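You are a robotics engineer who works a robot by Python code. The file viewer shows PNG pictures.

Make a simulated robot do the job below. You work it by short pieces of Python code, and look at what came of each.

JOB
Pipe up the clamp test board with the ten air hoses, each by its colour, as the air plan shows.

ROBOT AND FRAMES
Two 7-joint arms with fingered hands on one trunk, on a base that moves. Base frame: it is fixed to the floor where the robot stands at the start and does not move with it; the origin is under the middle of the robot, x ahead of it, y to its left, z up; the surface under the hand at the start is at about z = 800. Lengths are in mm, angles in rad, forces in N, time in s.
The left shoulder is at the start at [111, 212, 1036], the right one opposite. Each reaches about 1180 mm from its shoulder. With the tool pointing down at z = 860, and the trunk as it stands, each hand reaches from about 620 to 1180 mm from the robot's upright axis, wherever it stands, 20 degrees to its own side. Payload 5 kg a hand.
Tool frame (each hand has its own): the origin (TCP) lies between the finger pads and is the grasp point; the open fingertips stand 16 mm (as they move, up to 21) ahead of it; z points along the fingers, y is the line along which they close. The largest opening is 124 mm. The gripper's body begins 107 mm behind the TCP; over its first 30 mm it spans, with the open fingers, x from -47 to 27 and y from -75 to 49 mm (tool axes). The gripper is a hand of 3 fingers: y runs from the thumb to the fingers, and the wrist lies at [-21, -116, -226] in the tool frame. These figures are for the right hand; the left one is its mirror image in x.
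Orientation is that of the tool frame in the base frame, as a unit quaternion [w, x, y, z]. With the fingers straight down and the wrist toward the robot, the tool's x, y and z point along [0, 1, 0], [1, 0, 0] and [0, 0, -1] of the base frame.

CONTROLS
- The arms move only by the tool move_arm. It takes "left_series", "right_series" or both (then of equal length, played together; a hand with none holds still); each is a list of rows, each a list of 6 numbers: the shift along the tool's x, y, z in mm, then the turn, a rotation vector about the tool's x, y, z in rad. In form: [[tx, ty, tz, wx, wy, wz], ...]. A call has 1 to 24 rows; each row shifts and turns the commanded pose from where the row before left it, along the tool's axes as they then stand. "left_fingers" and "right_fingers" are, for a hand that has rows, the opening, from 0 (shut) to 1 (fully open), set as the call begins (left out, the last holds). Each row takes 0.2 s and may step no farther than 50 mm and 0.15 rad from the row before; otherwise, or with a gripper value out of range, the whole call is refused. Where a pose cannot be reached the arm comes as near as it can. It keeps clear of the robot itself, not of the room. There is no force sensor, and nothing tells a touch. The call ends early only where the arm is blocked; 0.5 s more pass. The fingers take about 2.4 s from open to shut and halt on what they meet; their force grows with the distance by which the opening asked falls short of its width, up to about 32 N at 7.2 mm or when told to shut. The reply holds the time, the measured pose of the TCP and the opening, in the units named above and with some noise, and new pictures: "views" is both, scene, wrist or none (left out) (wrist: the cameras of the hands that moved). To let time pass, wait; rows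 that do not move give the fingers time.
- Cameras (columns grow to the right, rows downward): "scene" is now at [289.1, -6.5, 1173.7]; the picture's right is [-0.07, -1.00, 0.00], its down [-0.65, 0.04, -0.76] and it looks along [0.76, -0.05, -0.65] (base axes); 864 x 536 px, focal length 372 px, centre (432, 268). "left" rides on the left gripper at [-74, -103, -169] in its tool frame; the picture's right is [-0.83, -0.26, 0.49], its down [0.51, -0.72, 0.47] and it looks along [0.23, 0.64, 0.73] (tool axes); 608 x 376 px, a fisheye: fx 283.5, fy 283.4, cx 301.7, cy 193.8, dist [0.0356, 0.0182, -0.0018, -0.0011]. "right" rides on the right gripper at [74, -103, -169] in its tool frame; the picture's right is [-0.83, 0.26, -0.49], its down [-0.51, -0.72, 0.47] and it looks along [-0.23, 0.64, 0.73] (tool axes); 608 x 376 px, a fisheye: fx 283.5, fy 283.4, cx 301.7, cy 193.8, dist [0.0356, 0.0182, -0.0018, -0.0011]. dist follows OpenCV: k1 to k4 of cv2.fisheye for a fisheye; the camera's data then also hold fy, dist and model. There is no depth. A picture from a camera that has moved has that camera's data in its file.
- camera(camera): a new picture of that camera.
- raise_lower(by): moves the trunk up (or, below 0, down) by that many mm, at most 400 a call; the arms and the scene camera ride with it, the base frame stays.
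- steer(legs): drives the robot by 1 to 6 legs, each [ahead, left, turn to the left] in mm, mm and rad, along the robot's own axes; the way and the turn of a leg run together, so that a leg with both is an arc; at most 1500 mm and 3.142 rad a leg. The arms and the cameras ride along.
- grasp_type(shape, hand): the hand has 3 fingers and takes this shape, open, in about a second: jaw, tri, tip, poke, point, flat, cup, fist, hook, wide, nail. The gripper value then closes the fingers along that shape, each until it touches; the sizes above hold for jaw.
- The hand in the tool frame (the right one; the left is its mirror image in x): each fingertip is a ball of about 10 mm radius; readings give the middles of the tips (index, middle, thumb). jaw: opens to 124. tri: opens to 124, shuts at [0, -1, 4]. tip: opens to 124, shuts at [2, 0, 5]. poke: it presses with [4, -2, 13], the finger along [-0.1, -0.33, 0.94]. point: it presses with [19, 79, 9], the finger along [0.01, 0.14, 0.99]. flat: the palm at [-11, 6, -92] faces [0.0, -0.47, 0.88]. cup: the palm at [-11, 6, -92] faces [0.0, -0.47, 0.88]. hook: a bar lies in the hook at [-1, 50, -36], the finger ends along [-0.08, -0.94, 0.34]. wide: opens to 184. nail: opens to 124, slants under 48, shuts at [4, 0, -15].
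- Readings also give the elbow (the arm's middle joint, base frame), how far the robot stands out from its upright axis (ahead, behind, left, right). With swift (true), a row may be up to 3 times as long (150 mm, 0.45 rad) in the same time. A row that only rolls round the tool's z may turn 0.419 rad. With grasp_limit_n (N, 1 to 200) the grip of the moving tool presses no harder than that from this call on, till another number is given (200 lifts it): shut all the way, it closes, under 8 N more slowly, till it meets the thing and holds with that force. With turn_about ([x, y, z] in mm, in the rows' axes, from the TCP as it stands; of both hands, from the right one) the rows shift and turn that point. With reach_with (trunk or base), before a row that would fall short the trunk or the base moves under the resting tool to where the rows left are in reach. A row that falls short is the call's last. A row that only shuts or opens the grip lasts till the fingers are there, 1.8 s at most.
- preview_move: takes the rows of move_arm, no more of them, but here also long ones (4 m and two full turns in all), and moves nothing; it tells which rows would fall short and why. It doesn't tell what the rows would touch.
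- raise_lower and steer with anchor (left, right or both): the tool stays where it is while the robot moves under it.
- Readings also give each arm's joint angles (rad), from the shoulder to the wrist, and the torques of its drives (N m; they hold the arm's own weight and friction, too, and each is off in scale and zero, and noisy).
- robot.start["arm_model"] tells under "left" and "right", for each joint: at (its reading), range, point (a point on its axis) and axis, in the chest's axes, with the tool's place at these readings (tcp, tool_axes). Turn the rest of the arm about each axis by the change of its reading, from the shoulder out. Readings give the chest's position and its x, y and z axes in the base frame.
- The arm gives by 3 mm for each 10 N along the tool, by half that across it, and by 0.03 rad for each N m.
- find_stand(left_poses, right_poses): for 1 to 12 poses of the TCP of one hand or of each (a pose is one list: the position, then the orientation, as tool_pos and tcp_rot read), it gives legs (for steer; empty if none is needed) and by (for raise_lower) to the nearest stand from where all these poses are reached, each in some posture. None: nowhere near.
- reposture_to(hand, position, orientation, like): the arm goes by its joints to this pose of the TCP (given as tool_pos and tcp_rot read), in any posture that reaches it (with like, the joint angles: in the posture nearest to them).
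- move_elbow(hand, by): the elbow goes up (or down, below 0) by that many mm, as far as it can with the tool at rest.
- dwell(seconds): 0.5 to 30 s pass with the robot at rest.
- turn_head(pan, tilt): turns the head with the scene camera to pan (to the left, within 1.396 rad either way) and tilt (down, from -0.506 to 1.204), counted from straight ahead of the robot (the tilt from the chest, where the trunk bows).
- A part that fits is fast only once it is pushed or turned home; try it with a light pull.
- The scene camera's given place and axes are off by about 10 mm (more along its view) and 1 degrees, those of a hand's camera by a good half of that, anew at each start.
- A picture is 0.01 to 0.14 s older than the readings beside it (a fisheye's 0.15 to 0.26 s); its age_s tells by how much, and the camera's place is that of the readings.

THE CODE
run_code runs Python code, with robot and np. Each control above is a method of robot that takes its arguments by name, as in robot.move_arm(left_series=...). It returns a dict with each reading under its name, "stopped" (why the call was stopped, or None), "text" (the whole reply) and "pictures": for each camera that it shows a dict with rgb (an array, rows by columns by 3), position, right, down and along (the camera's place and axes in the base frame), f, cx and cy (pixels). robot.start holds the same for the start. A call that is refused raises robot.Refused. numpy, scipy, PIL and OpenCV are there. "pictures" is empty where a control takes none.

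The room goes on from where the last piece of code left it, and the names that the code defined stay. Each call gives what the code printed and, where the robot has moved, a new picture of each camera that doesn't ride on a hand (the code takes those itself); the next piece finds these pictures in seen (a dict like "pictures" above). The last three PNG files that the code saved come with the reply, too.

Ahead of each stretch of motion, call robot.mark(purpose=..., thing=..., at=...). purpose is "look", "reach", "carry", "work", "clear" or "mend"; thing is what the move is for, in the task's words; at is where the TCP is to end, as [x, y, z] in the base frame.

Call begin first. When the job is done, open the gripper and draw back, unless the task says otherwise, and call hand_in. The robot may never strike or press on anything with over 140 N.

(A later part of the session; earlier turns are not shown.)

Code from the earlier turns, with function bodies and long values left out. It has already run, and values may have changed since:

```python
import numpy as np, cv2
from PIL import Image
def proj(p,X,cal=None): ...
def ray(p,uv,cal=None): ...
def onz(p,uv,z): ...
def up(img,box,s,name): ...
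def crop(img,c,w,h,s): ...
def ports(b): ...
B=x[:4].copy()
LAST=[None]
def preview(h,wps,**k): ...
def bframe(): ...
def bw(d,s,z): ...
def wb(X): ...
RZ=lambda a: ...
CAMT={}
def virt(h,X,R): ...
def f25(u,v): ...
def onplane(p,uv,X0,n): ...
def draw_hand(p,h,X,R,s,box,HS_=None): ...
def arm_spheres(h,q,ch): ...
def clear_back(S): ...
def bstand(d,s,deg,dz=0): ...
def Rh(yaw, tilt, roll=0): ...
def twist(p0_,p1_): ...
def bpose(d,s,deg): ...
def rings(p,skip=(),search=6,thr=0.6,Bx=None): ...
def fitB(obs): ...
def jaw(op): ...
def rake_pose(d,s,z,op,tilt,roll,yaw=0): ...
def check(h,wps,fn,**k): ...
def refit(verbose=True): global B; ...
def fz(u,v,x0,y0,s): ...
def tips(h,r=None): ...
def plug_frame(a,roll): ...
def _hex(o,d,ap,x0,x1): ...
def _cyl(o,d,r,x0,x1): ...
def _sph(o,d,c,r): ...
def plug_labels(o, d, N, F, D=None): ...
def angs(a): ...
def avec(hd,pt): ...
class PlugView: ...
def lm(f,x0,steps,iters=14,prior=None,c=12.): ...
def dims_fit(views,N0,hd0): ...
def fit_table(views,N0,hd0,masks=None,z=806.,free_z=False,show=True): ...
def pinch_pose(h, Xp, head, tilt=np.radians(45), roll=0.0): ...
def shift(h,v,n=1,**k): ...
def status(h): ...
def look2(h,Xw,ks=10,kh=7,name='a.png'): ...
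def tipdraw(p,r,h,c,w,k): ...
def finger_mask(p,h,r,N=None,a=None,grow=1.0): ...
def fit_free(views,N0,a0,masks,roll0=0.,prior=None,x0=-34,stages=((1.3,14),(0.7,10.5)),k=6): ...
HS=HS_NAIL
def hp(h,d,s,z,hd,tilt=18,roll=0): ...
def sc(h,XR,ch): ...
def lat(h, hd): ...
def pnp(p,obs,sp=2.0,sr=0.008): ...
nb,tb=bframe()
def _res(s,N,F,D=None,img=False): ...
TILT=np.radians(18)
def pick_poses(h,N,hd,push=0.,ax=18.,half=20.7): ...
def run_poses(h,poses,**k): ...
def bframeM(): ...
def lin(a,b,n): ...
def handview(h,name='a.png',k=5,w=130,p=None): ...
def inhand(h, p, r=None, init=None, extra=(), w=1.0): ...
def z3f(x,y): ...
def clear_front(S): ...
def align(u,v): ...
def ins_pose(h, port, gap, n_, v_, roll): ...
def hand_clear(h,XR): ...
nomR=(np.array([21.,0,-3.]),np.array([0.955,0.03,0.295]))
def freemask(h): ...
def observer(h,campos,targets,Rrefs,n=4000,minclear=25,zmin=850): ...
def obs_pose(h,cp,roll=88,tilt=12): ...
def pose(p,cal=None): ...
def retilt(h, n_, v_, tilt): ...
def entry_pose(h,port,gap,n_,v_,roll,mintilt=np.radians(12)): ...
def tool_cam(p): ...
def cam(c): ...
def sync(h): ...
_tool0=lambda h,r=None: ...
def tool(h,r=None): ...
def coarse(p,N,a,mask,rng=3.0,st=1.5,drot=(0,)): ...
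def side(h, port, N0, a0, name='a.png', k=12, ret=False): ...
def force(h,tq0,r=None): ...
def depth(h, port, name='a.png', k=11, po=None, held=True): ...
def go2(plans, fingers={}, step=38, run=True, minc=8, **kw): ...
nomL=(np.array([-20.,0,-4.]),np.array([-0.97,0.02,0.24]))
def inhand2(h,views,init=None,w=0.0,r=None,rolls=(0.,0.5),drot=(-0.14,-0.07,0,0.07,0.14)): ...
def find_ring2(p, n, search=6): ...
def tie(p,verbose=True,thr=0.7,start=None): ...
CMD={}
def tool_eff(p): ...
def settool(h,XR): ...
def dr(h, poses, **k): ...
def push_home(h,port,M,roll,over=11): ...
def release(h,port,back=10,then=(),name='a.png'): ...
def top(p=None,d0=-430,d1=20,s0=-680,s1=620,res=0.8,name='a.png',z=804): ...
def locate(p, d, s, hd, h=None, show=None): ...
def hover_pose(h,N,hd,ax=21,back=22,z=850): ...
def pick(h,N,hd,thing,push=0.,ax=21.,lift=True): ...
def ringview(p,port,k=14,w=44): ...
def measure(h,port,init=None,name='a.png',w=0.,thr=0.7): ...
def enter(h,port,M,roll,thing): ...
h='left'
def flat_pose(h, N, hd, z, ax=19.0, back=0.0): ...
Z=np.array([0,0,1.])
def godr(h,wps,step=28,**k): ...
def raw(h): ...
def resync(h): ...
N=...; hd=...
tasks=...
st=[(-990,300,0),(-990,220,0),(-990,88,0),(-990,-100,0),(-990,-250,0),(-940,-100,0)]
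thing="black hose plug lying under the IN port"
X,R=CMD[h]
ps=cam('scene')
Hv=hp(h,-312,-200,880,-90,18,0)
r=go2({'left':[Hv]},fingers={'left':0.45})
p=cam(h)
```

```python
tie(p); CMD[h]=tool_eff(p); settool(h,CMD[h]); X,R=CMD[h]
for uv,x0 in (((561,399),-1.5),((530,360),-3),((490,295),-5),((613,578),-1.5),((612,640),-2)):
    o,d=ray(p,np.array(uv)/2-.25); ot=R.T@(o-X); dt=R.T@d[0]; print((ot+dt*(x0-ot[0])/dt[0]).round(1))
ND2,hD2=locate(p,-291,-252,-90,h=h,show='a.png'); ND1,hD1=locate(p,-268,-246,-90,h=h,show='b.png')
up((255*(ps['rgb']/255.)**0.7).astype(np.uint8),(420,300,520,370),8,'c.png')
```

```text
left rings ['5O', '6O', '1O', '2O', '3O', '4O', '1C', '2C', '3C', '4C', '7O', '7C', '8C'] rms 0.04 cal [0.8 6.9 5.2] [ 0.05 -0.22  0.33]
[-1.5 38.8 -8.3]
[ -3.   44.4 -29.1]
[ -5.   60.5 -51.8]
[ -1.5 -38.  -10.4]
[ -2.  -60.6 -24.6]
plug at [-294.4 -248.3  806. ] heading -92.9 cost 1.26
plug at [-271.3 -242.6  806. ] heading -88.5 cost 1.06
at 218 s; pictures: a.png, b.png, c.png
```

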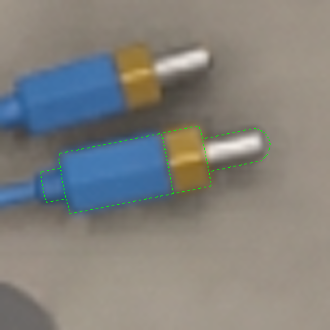

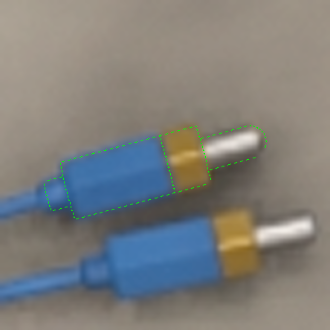

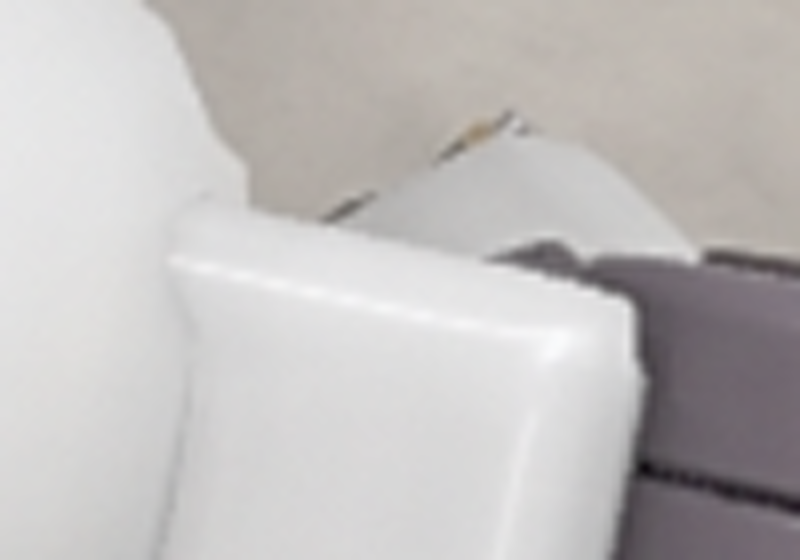

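```python
def tip_pose(h,d,s,z,hdD,k=0,tip=None,tilt=18):
    R=hp(h,0,0,800,hdD,tilt)[1]; t=np.array(LAST[0][h+'_fingertips'][k] if tip is None else tip); return bw(d,s,z)-R@t,R
thing="blue hose, first plug"
robot.mark(purpose="work", thing="blue plug, slid away from its partner", at=tip_pose(h,-306,-229,815,-91)[0].tolist())
A_=tip_pose(h,-282.3,-229,836,-91)
dr(h,lin(CMD[h],A_,3)+[tip_pose(h,-282.3,-229,825,-91),tip_pose(h,-282.6,-229,819.6,-91),tip_pose(h,-288,-229,816,-91),tip_pose(h,-297,-229,815,-91),tip_pose(h,-306,-229,815,-91)])
Hv=hp(h,-318,-206,846,-91,18,0)
robot.mark(purpose="reach", thing=thing, at=hp(h,-318,-228,811,-91,18,0)[0].tolist())
X,R=CMD[h]; r=dr(h,[(X+14*Z+2*nb,R)]+lin((X+14*Z+2*nb,R),Hv,4),left_fingers=0.16)
p=cam(h); tie(p); print(r['left_opening']); Image.fromarray(cv2.resize(p['rgb'][100:,150:450],None,fx=3,fy=3,interpolation=cv2.INTER_CUBIC)).save('a.png')
```

```text
left rings ['5O', '6O', 'IN', '1O', '2O', '3O', '4O', '1C', '2C', '3C', '4C', '7C', '8C'] rms 0.04 cal [-0.   6.7  4.4] [ 0.21 -0.06  0.33]
22.4
at 221 s; pictures: scene, a.png
```

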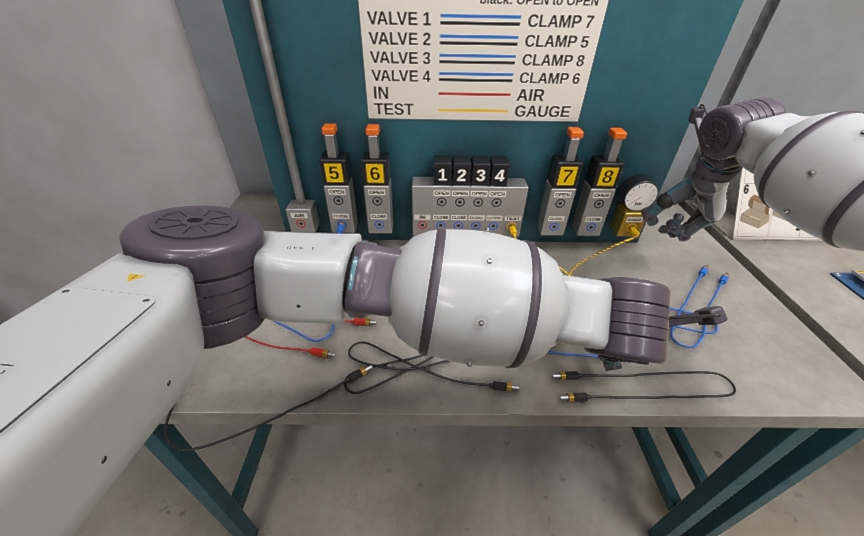

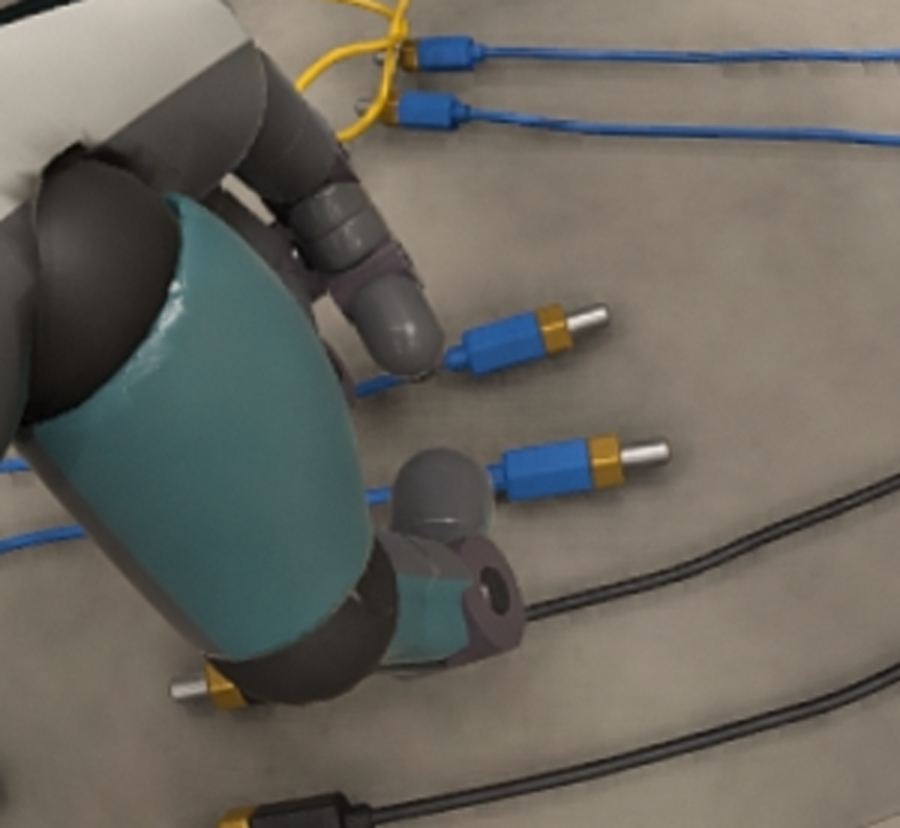

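```python
CMD[h]=tool_eff(p); settool(h,CMD[h])
N,hd=locate(p,-321,-247,-99,h=h,show='b.png'); ND1,hD1=locate(p,-271.3,-242.6,-88.5,h=h)
print(wb(onz(p,[[600/3+150,597/3+100],[540/3+150,608/3+100]],802)[0]))
if np.linalg.norm((N-19*avec(hd,0))-(ND1-19*avec(hD1,0)))>43:
    r=pick(h,N,hd,thing); p,im=handview(h)
```

```text
plug at [-317.  -246.2  806. ] heading -97.2 cost 0.74
plug at [-270.9 -242.6  806. ] heading -88.1 cost 0.79
[-350.83 -232.28  802.  ]
shut: open 8.8 tips [-6.2, 12.9, -15.6] [-2.8, -14.7, -16.6]
lifted: open 0.0
at 225 s; pictures: scene, b.png, a.png
```

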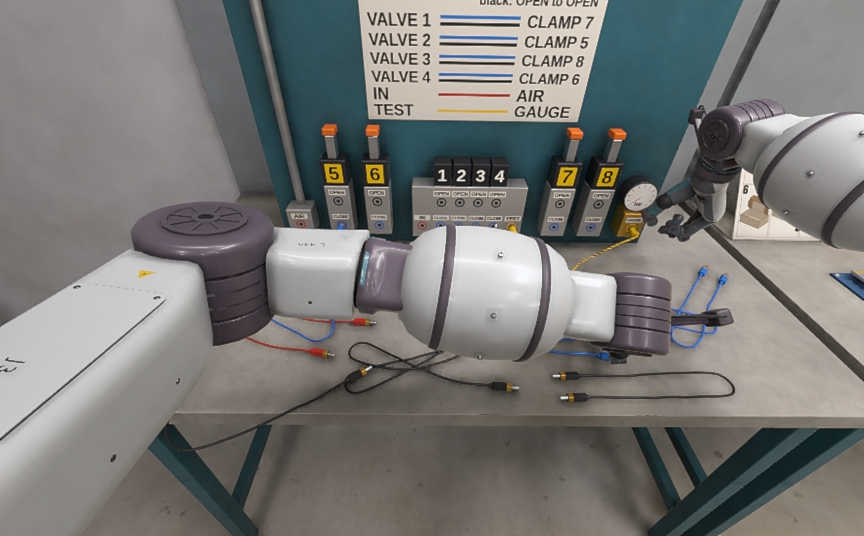

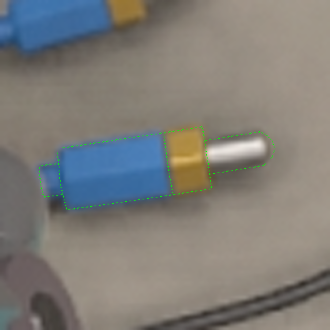

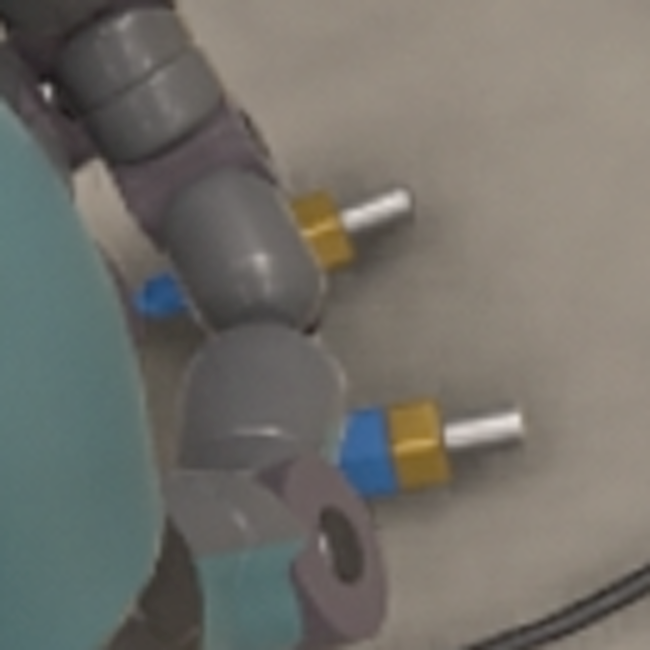

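```python
robot.mark(purpose="mend", thing="blue hose, first plug (pinch missed)", at=hp(h,-318,-228,811,-95,18,0)[0].tolist())
X,R=CMD[h]; T=tip_pose(h,-293,-222,842,-91,tip=[-1.5,37.2,-8.5])
r=dr(h,lin((X,R),T,3)+[T]*2,left_fingers=0.45); print(r['left_opening'])
p=cam(h); tie(p); Image.fromarray(cv2.resize(p['rgb'][100:,150:450],None,fx=3,fy=3,interpolation=cv2.INTER_CUBIC)).save('a.png')
CMD[h]=tool_eff(p); settool(h,CMD[h])
N,hd=locate(p,-317,-246,-100,h=h); ND1,hD1=locate(p,-271.3,-242.6,-88.5,h=h)
```

```text
55.6
left rings ['5O', '6O', 'IN', '1O', '2O', '3O', '4O', '1C', '2C', '3C', '4C', '7C', '8C'] rms 0.03 cal [0.8 7.4 5.3] [0.19 0.02 0.26]
plug at [-316.5 -246.3  806. ] heading -101.3 cost 0.80
plug at [-270.8 -242.7  806. ] heading -88.0 cost 0.94
at 227 s; pictures: scene, a.png
```

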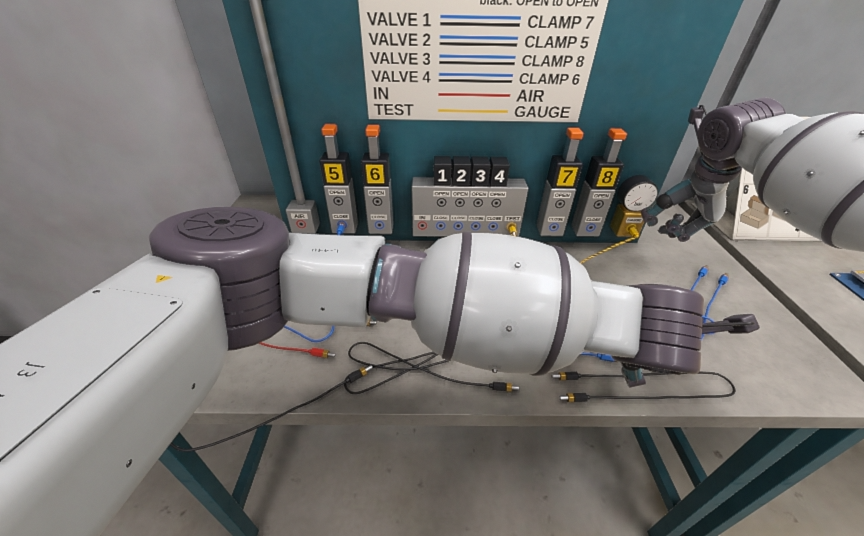

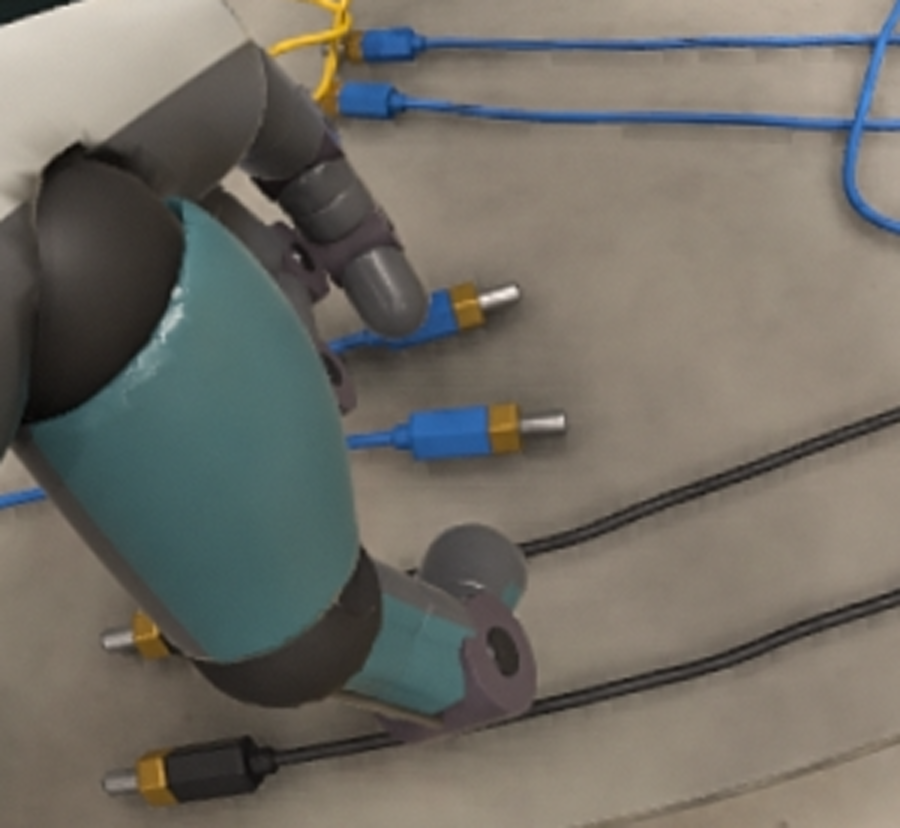

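```python
robot.mark(purpose="mend", thing="blue plugs, slid further apart", at=tip_pose(h,-244,-225,815,-93)[0].tolist())
dr(h,[tip_pose(h,-292,-224,828,-93),tip_pose(h,-291,-225,816.5,-93),tip_pose(h,-278,-225,815.5,-93),tip_pose(h,-261,-225,815.5,-93),tip_pose(h,-244,-225,815.5,-93)])
Hv=hp(h,-305,-205,848,-95,18,0)
robot.mark(purpose="reach", thing=thing, at=hp(h,-306,-226,811,-95,18,0)[0].tolist())
X,R=CMD[h]; dr(h,[(X+10*Z-2*nb,R),(X+24*Z-5*nb,R)]); r=dr(h,lin(CMD[h],Hv,4),left_fingers=0.16)
p=cam(h); tie(p); print(r['left_opening']); Image.fromarray(cv2.resize(p['rgb'][100:,150:450],None,fx=3,fy=3,interpolation=cv2.INTER_CUBIC)).save('a.png')
CMD[h]=tool_eff(p); settool(h,CMD[h])
N,hd=locate(p,-308,-246,-98,h=h,show='b.png')
```

```text
left rings ['6O', '1O', '2O', '3O', '4O', '1C', '2C', '3C', '4C', '7C', '8C'] rms 0.07 cal [0.1 6.3 4. ] [0.24 0.01 0.29]
25.7
plug at [-307.6 -247.3  806. ] heading -95.8 cost 0.90
at 230 s; pictures: scene, a.png, b.png
```

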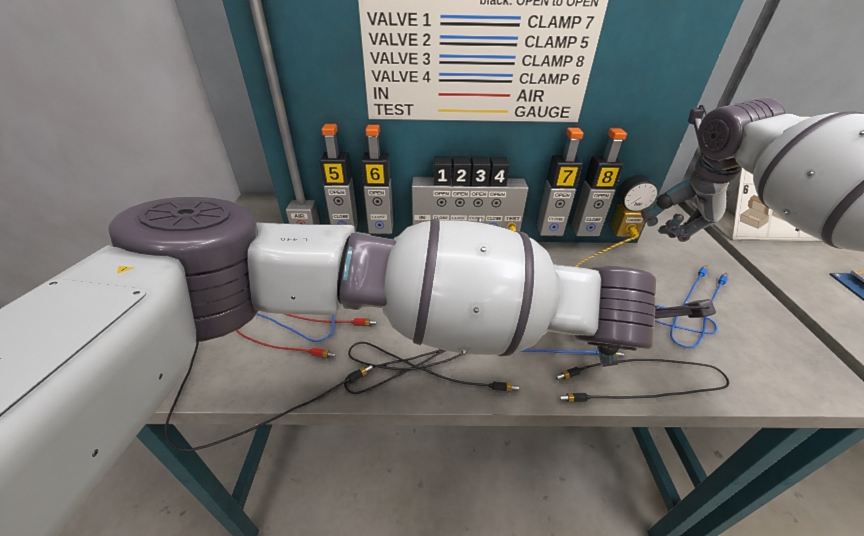

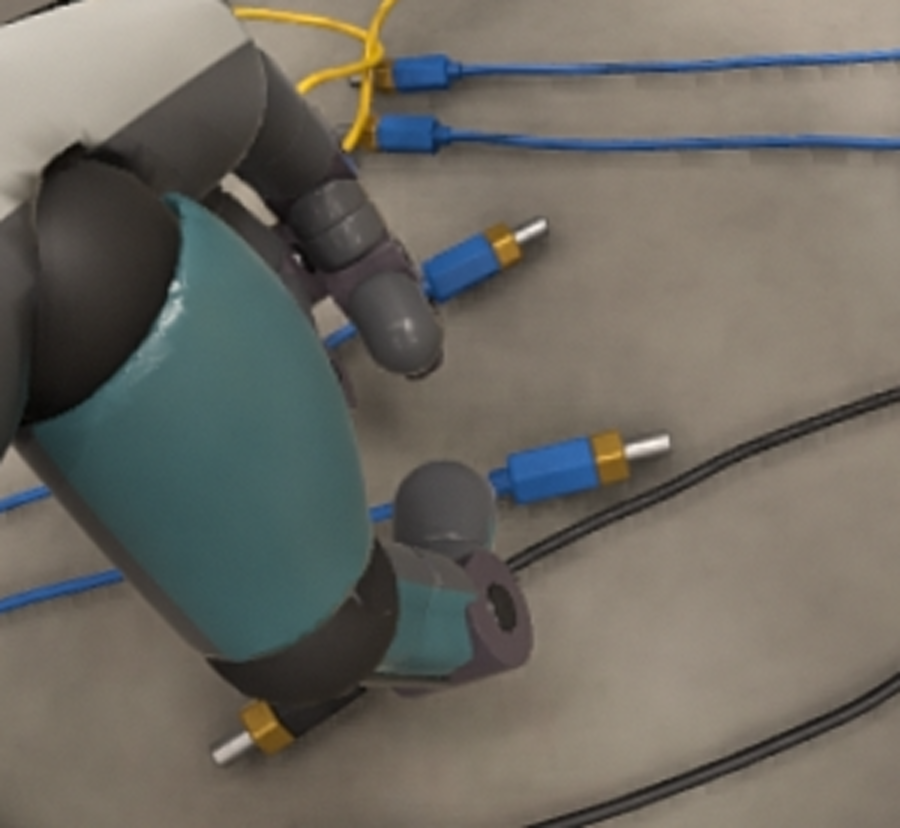

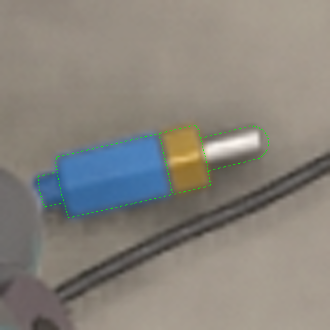

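```python
ND1,hD1=locate(p,-226,-243,-75,h=h)
a=avec(hd,0); l=lat(h,hd); G=np.array([N[0],N[1],0])-21*a
pts=[G+Z*828,G+Z*818,G+l*12+Z*817.5,G+l*23+Z*817.5,G+l*20+Z*814,G+l*20+Z*810.3]
P=[pinch_pose(h,q,hd,TILT) for q in pts]
robot.mark(purpose="reach", thing=thing, at=P[-1][0].tolist())
dr(h,lin(CMD[h],P[0],2)+P[1:])
p,im=handview(h,name='a.png')
```

```text
plug at [-223.3 -239.1  806. ] heading -75.7 cost 0.90
at 232 s; pictures: scene, a.png
```

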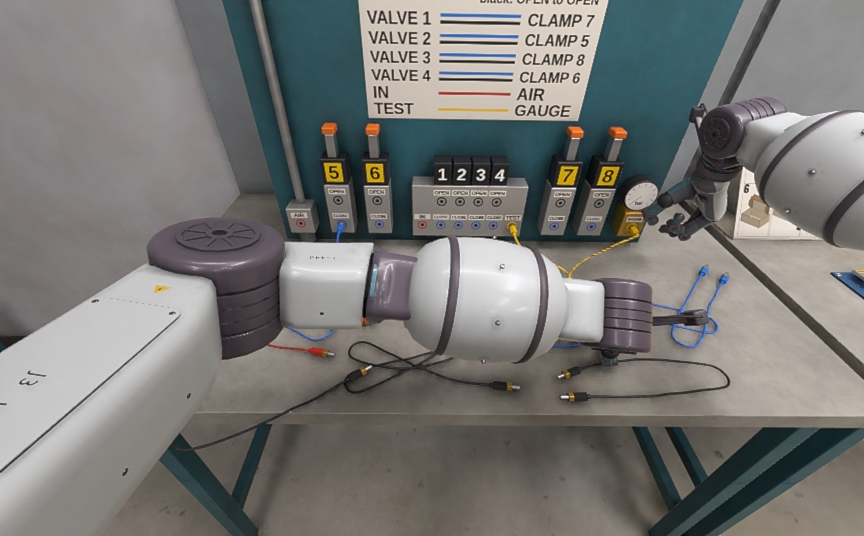

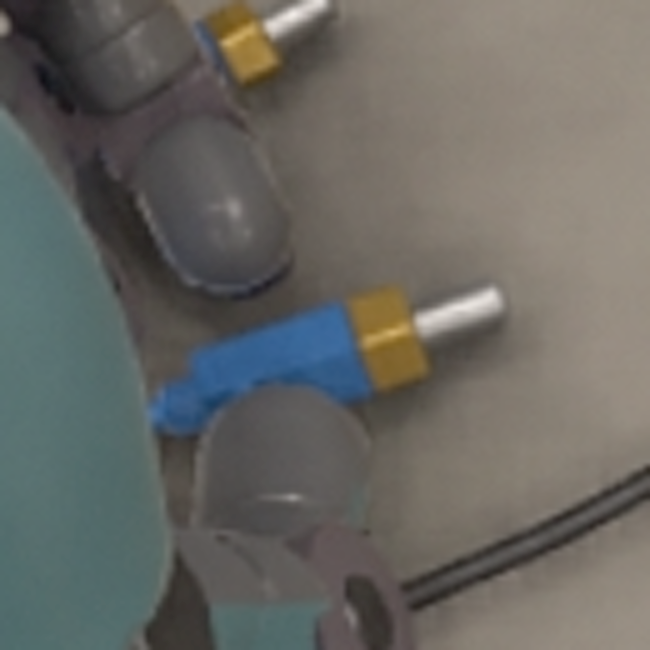

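```python
def shut_lift(h,thing):
    r=dr(h,[CMD[h]],**{h+'_fingers':0.0},grasp_limit_n=5); print('shut: open',r[h+'_opening'],'tips',r[h+'_fingertips'][0],r[h+'_fingertips'][2])
    X,R=CMD[h]; robot.mark(purpose="carry", thing=thing, at=(X+[0,0,32]).tolist())
    r=dr(h,lin((X,R),(X+np.array([0,0,32.]),R),4)); print('lifted: open',r[h+'_opening']); return r
r=shut_lift(h,thing); p,im=handview(h)
```

```text
shut: open 8.5 tips [-6.0, 13.2, -13.8] [-2.7, -15.7, -16.6]
lifted: open 6.5
at 235 s; pictures: scene, a.png
```

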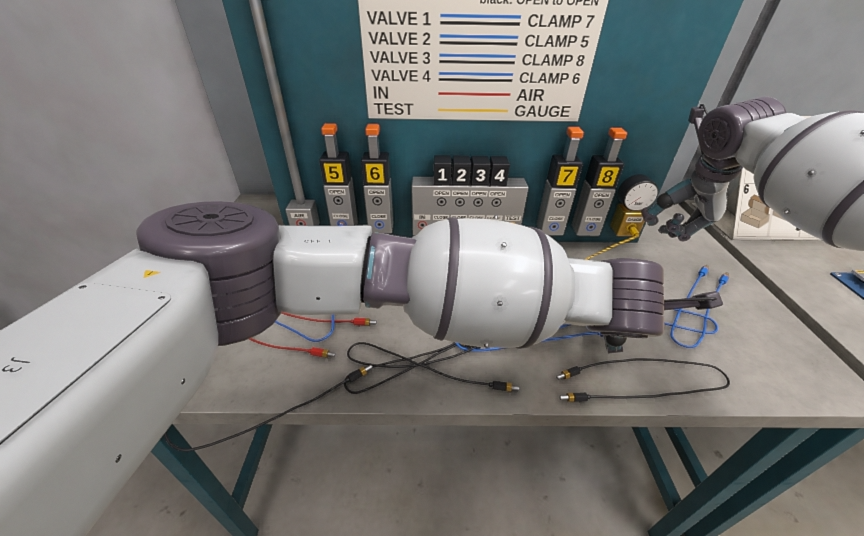

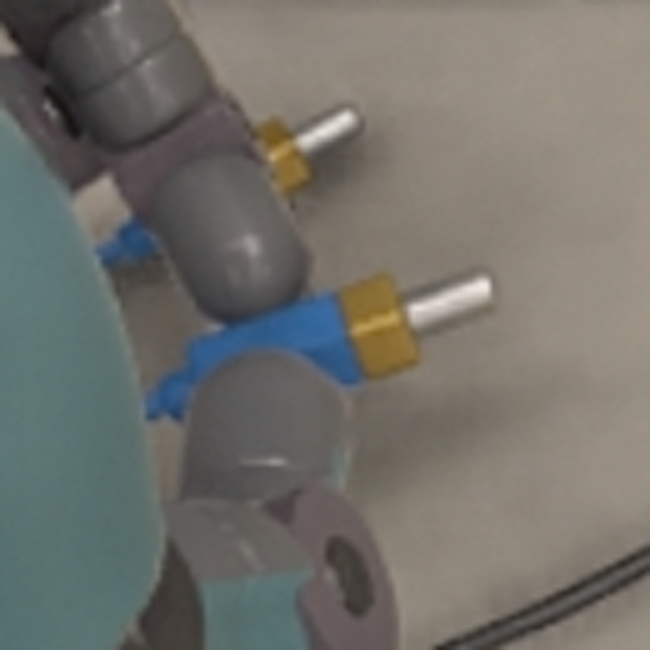

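```python
port='6C'; roll=-20
XR=ins_pose(h,port,25,*nomL,roll)
robot.mark(purpose="carry", thing="blue hose, first plug to clamp 6 CLOSE", at=XR[0].tolist())
r=go2({'left':[hp(h,-330,-120,945,-75,18,-8),hp(h,-330,80,975,-45,18,-16),hp(h,-210,200,930,-12,18,-20),XR],
       'right':[obs_pose('right',(-150,-470,1075),roll=60),obs_pose('right',(-130,-420,1050),roll=80),obs_pose('right',(-120,-290,1035))]},grasp_limit_n=15)
if r: M=measure(h,port)
```

```text
left rows 20 clear board/parts/bench [55. 24. 49.]
right rows 20 clear board/parts/bench [64. 50. 59.]
between arms 135
left err [ 4.4 -2.6 -1. ] q [ 1.98  0.41 -1.49  1.23  1.09 -1.63  2.48] open 4.7
right err [ 0.3 -1.3  1.1] q [ 1.58  0.94 -1.04  1.49  2.02 -1.1   2.07] open 21.0
in hand: nut [-21.9  -1.2  -3.1] axis [-0.97 -0.02  0.23] seat [-4.5 -0.8 -7.3] roll 32 cost 1.05 | yaw -2.3 pitch 0.9 | one-view tip off [-0.2  0.2 -0.7]
  rings ['6O', '6C', 'IN'] 11 tip from 6C [-19.9  -5.1  -0.7]
at 240 s; pictures: scene, a.png
```

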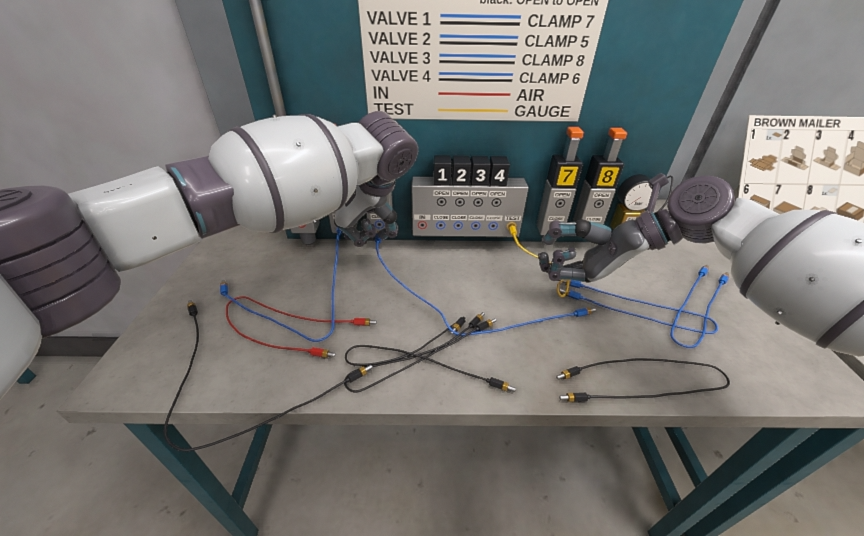

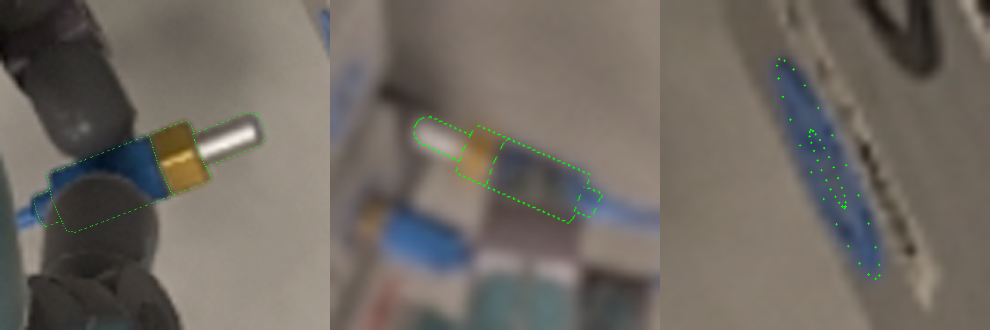

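```python
F,d=enter(h,port,M,roll,'blue hose, first plug')
```

```text
entered: F [0.7 0.5 1.5]
  depth: nut 11.5 mm before the face, pitch 0, cost 1.34
at 241 s; pictures: scene, a.png
```

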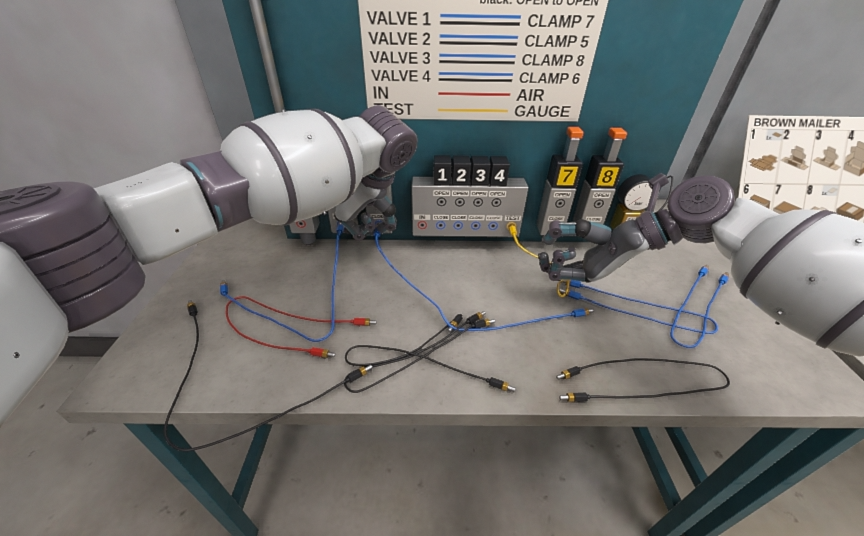

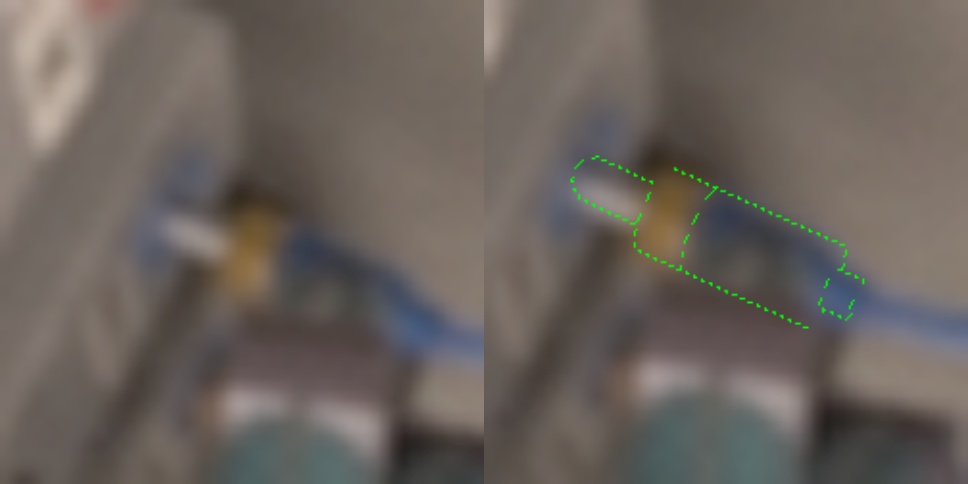

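```python
def peek(h,port,name='a.png',others=()):
    pw=cam(h); X,R=CMD[h]; o=X+R@CAMT[h][0]
    c=proj(pw,ports(B)[port]-10*nb)[0]
    im=np.clip((crop(pw['rgb'],c,88,88,5.5)/255.)**0.75*255,0,255).astype(np.uint8)
    Image.fromarray(np.hstack([cv2.resize(im,(484,484))]+list(others))).save(name); return pw
pw=peek(h,port)
```

```text
at 242 s; pictures: a.png
```

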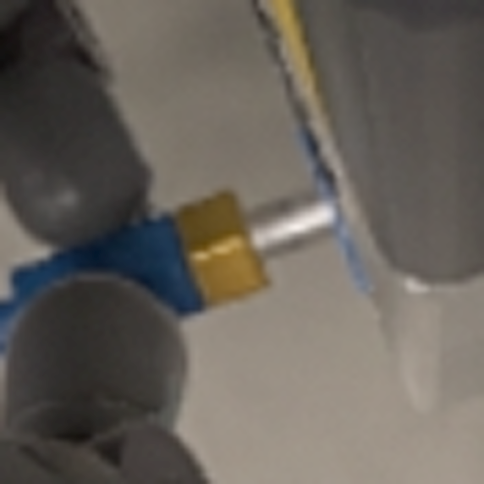

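```python
F=push_home(h,port,M,roll); d,i2=depth(h,port,None); pw=peek(h,port,others=[i2])
```

```text
pushed: F [16.6  1.8  2.2] tips [-5.8, 11.8, -13.6] [0.0, -14.5, -16.7]
  depth: nut -0.5 mm before the face, pitch 0, cost 1.28
at 243 s; pictures: scene, a.png
```

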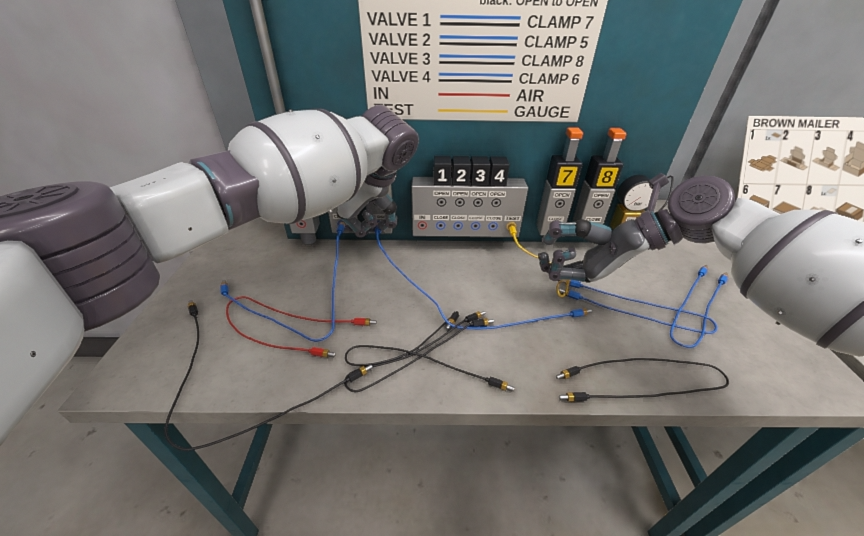

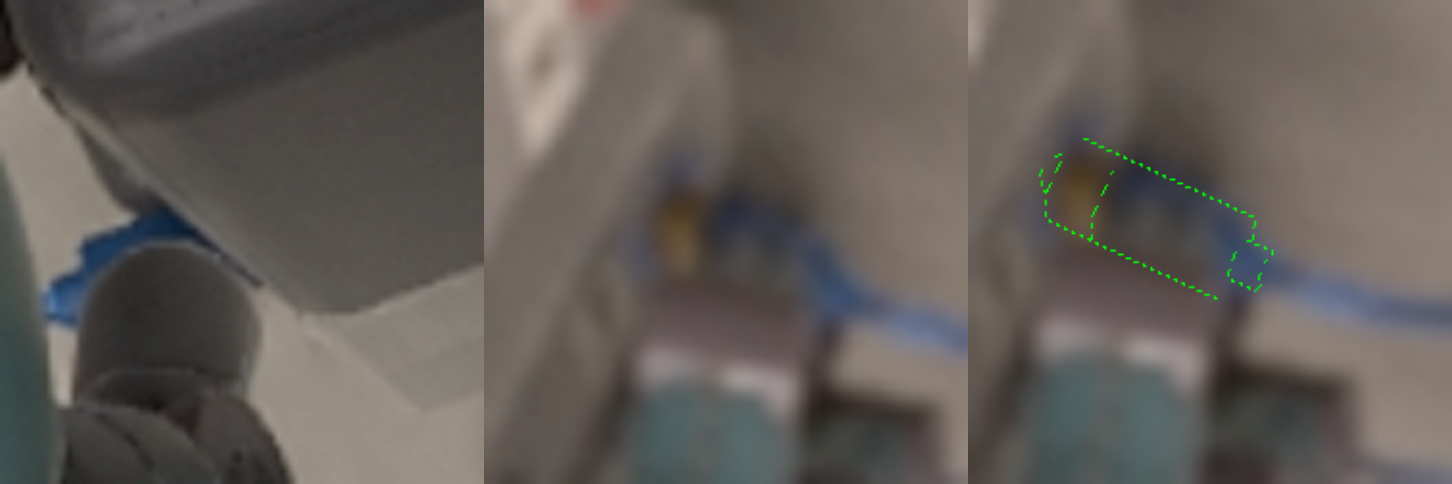

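```python
release(h,port,back=9)
ps=cam('scene'); top(ps,-430,0,-400,400,0.55,name='b.png');
```

```text
unloaded F [-3.4  2.5 -0.5] opened 21.2
  depth: nut -0.0 mm before the face, pitch 3, cost 1.28
  depth: nut -0.0 mm before the face, pitch 3, cost 1.36
at 247 s; pictures: scene, a.png, b.png
```

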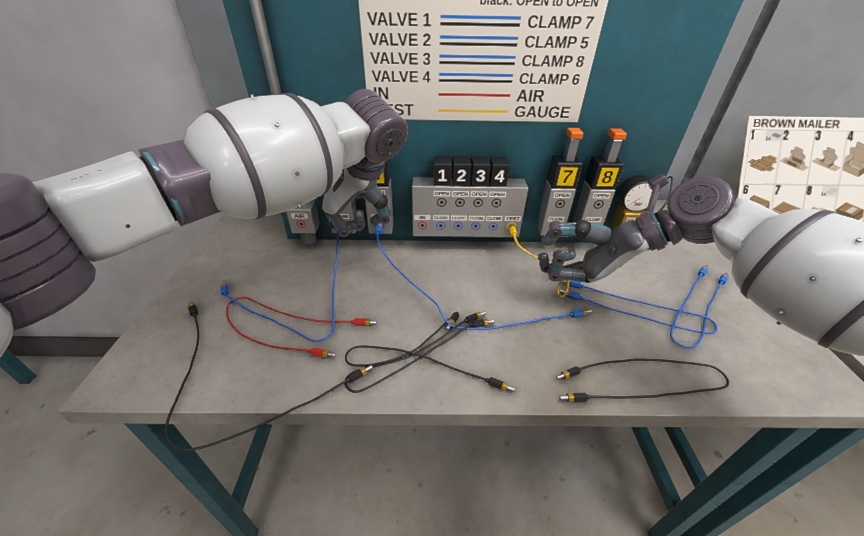

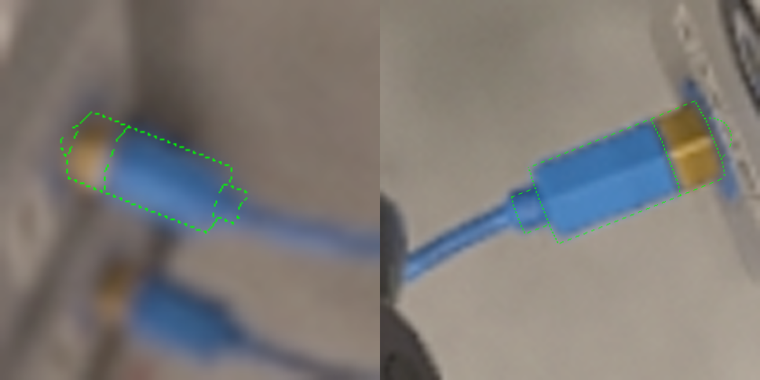

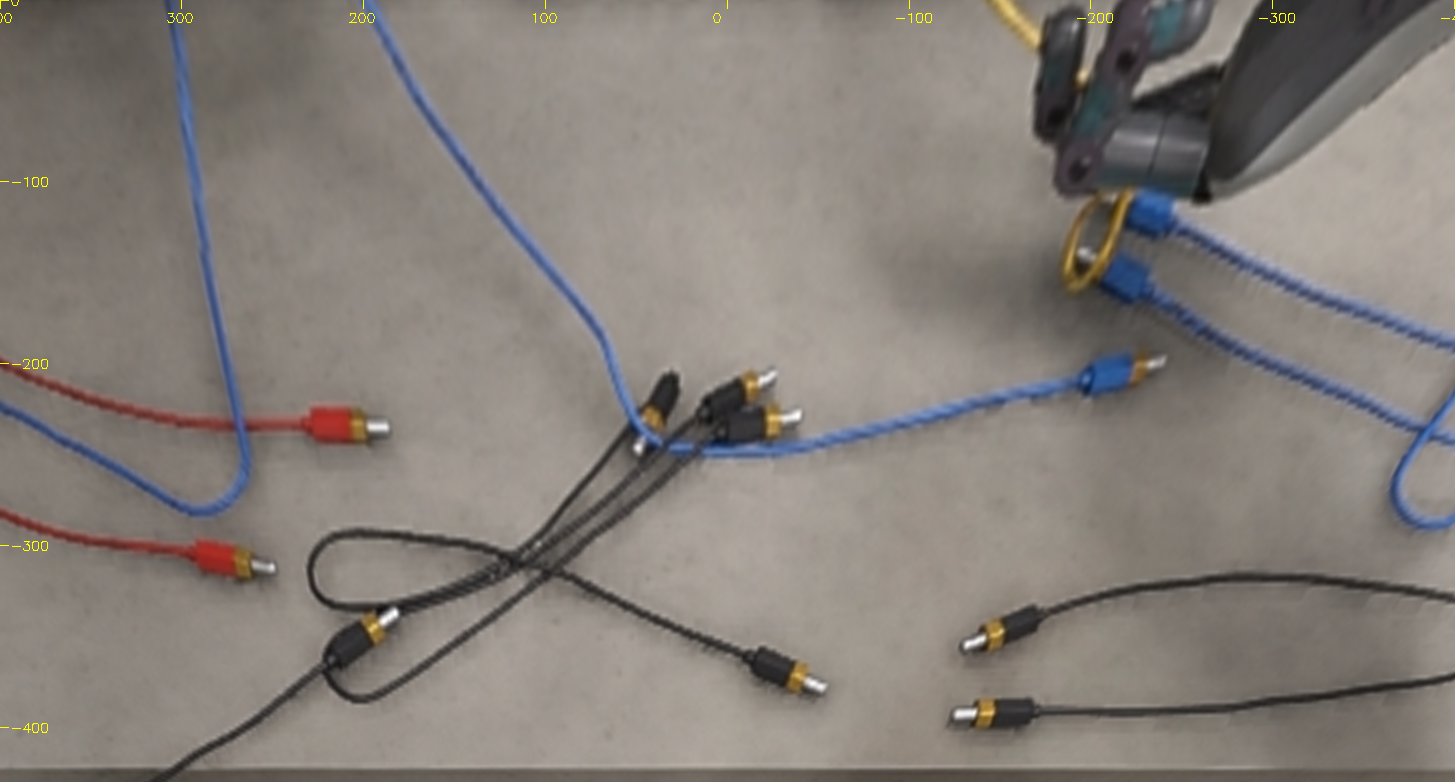

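```python
thing='blue hose, second plug'
N0,hd0=locate(ps,-202,-228,-73)
CMD[h]=LAST[0]['left_raw']; settool(h,CMD[h])
Hv=hover_pose(h,N0,hd0)
robot.mark(purpose="reach", thing=thing, at=pick_poses(h,N0,hd0,ax=21)[-1][0].tolist())
r=go2({'left':[hp(h,-150,150,945,-15,18,-14),hp(h,-205,-90,905,-58,18,-4),Hv],'right':[obs_pose('right',(-120,-520,1040))]})
if r:
    p=cam(h); tie(p); CMD[h]=tool_eff(p); settool(h,CMD[h]); N,hd=locate(p,*wb(N0)[:2],np.degrees(hd0-B[3]),h=h)
    Image.fromarray(cv2.resize(p['rgb'][100:,150:450],None,fx=3,fy=3,interpolation=cv2.INTER_CUBIC)).save('a.png')
```

```text
plug at [-203.7 -225.7  806. ] heading -77.2 cost 1.01
left rows 14 clear board/parts/bench [77. 50. 39.]
right rows 14 clear board/parts/bench [147. 101.  63.]
between arms 167
left err [ 1.2 -0.2  0.6] q [ 2.02  0.04 -1.74  1.5   0.74 -1.36  2.09] open 20.7
right err [-0.7  1.  -0.6] q [ 1.58  1.04 -0.96  1.13  2.15 -1.4   1.7 ] open 21.0
left rings ['5O', '6O', 'IN', '1O', '2O', '3O', '4O', '1C', '2C', '3C', '4C', '7C', '8C'] rms 0.04 cal [1.1 5.9 4.1] [-0.18 -0.17  0.33]
plug at [-204.4 -225.7  806. ] heading -77.1 cost 0.86
at 250 s; pictures: scene, a.png
```

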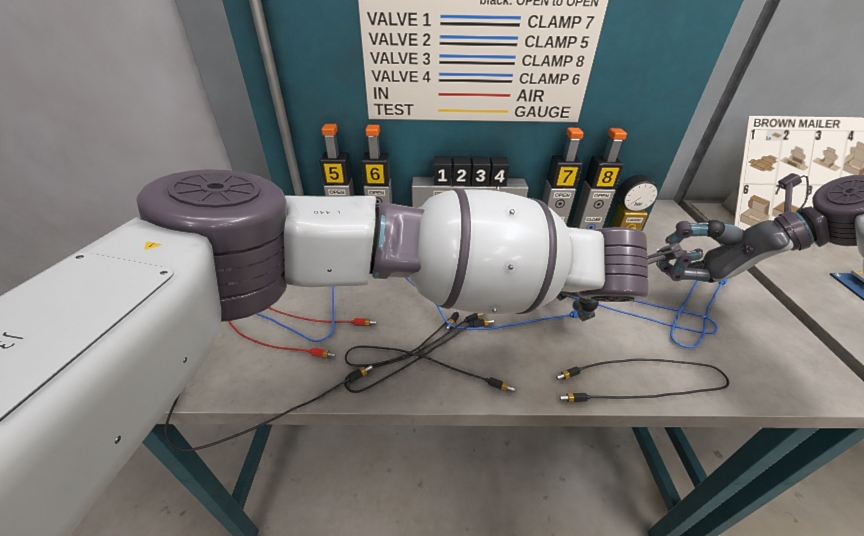

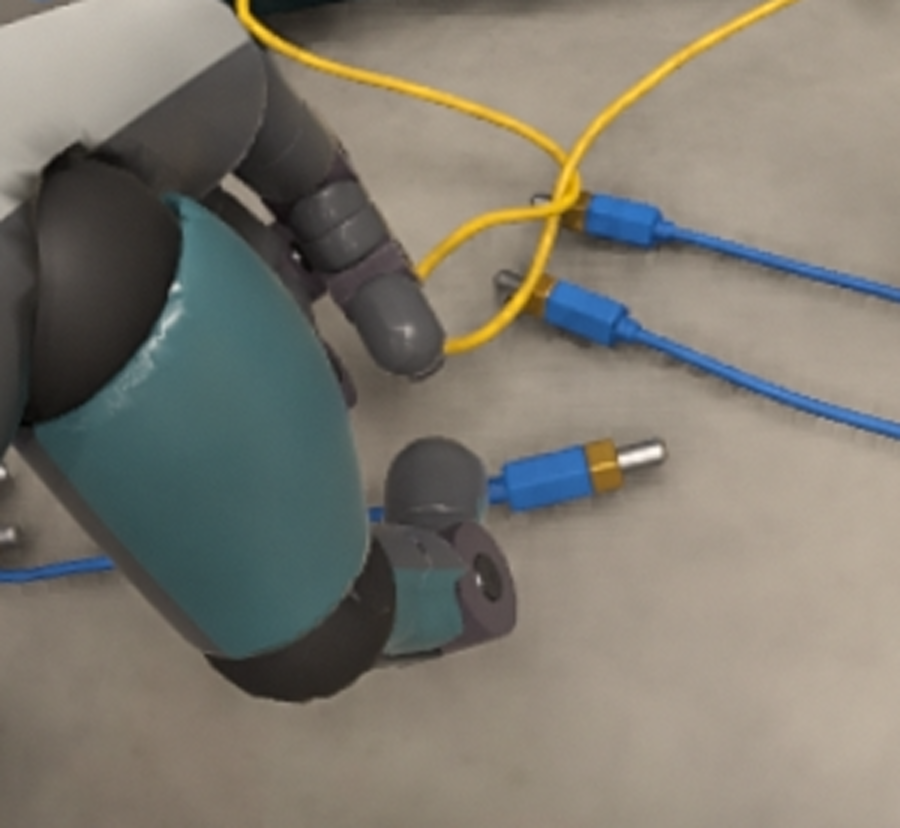

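```python
pr=cam('right'); tie(pr)
Image.fromarray(cv2.resize(pr['rgb'],None,fx=2,fy=2,interpolation=cv2.INTER_CUBIC)).save('a.png')
for z in (804,815,825,835,845):
    Xs=onz(ps,[[565,296]],z)[0]; print(z,wb(Xs).round(),((proj(p,Xs)[0]-[150,100])*3).round())
```

```text
right rings ['4O', '7O', '7C', '8O', '8C'] rms 0.03 cal [-3.3  1.6  3.6] [0.02 0.37 0.56]
804 [-157. -199.  804.] [526. 323.]
815 [-169. -193.  815.] [497. 336.]
825 [-179. -188.  825.] [468. 350.]
835 [-190. -182.  835.] [435. 364.]
845 [-201. -177.  845.] [398. 381.]
at 250 s; pictures: a.png
```

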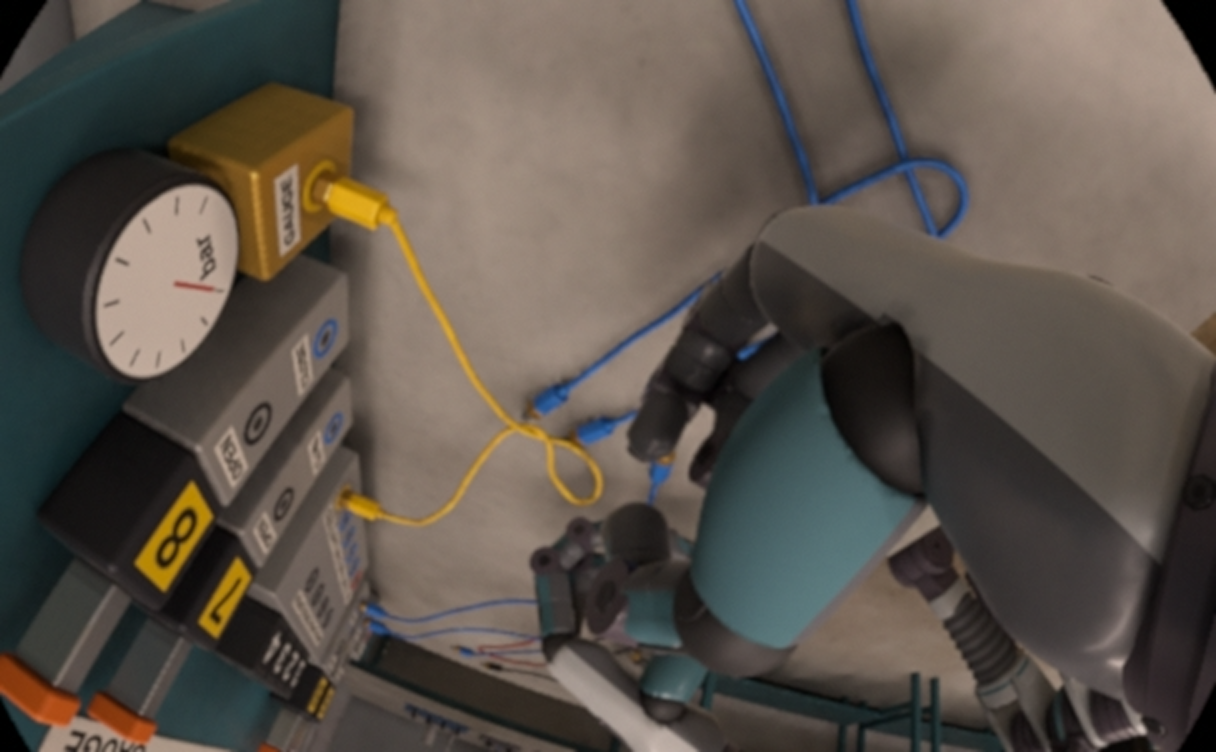

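```python
r=pick(h,N,hd,thing,push=18); p,im=handview(h)
```

```text
shut: open 14.0 tips [-4.9, 18.6, -14.7] [-2.9, -12.8, -17.1]
lifted: open 11.2
at 254 s; pictures: scene, a.png
```

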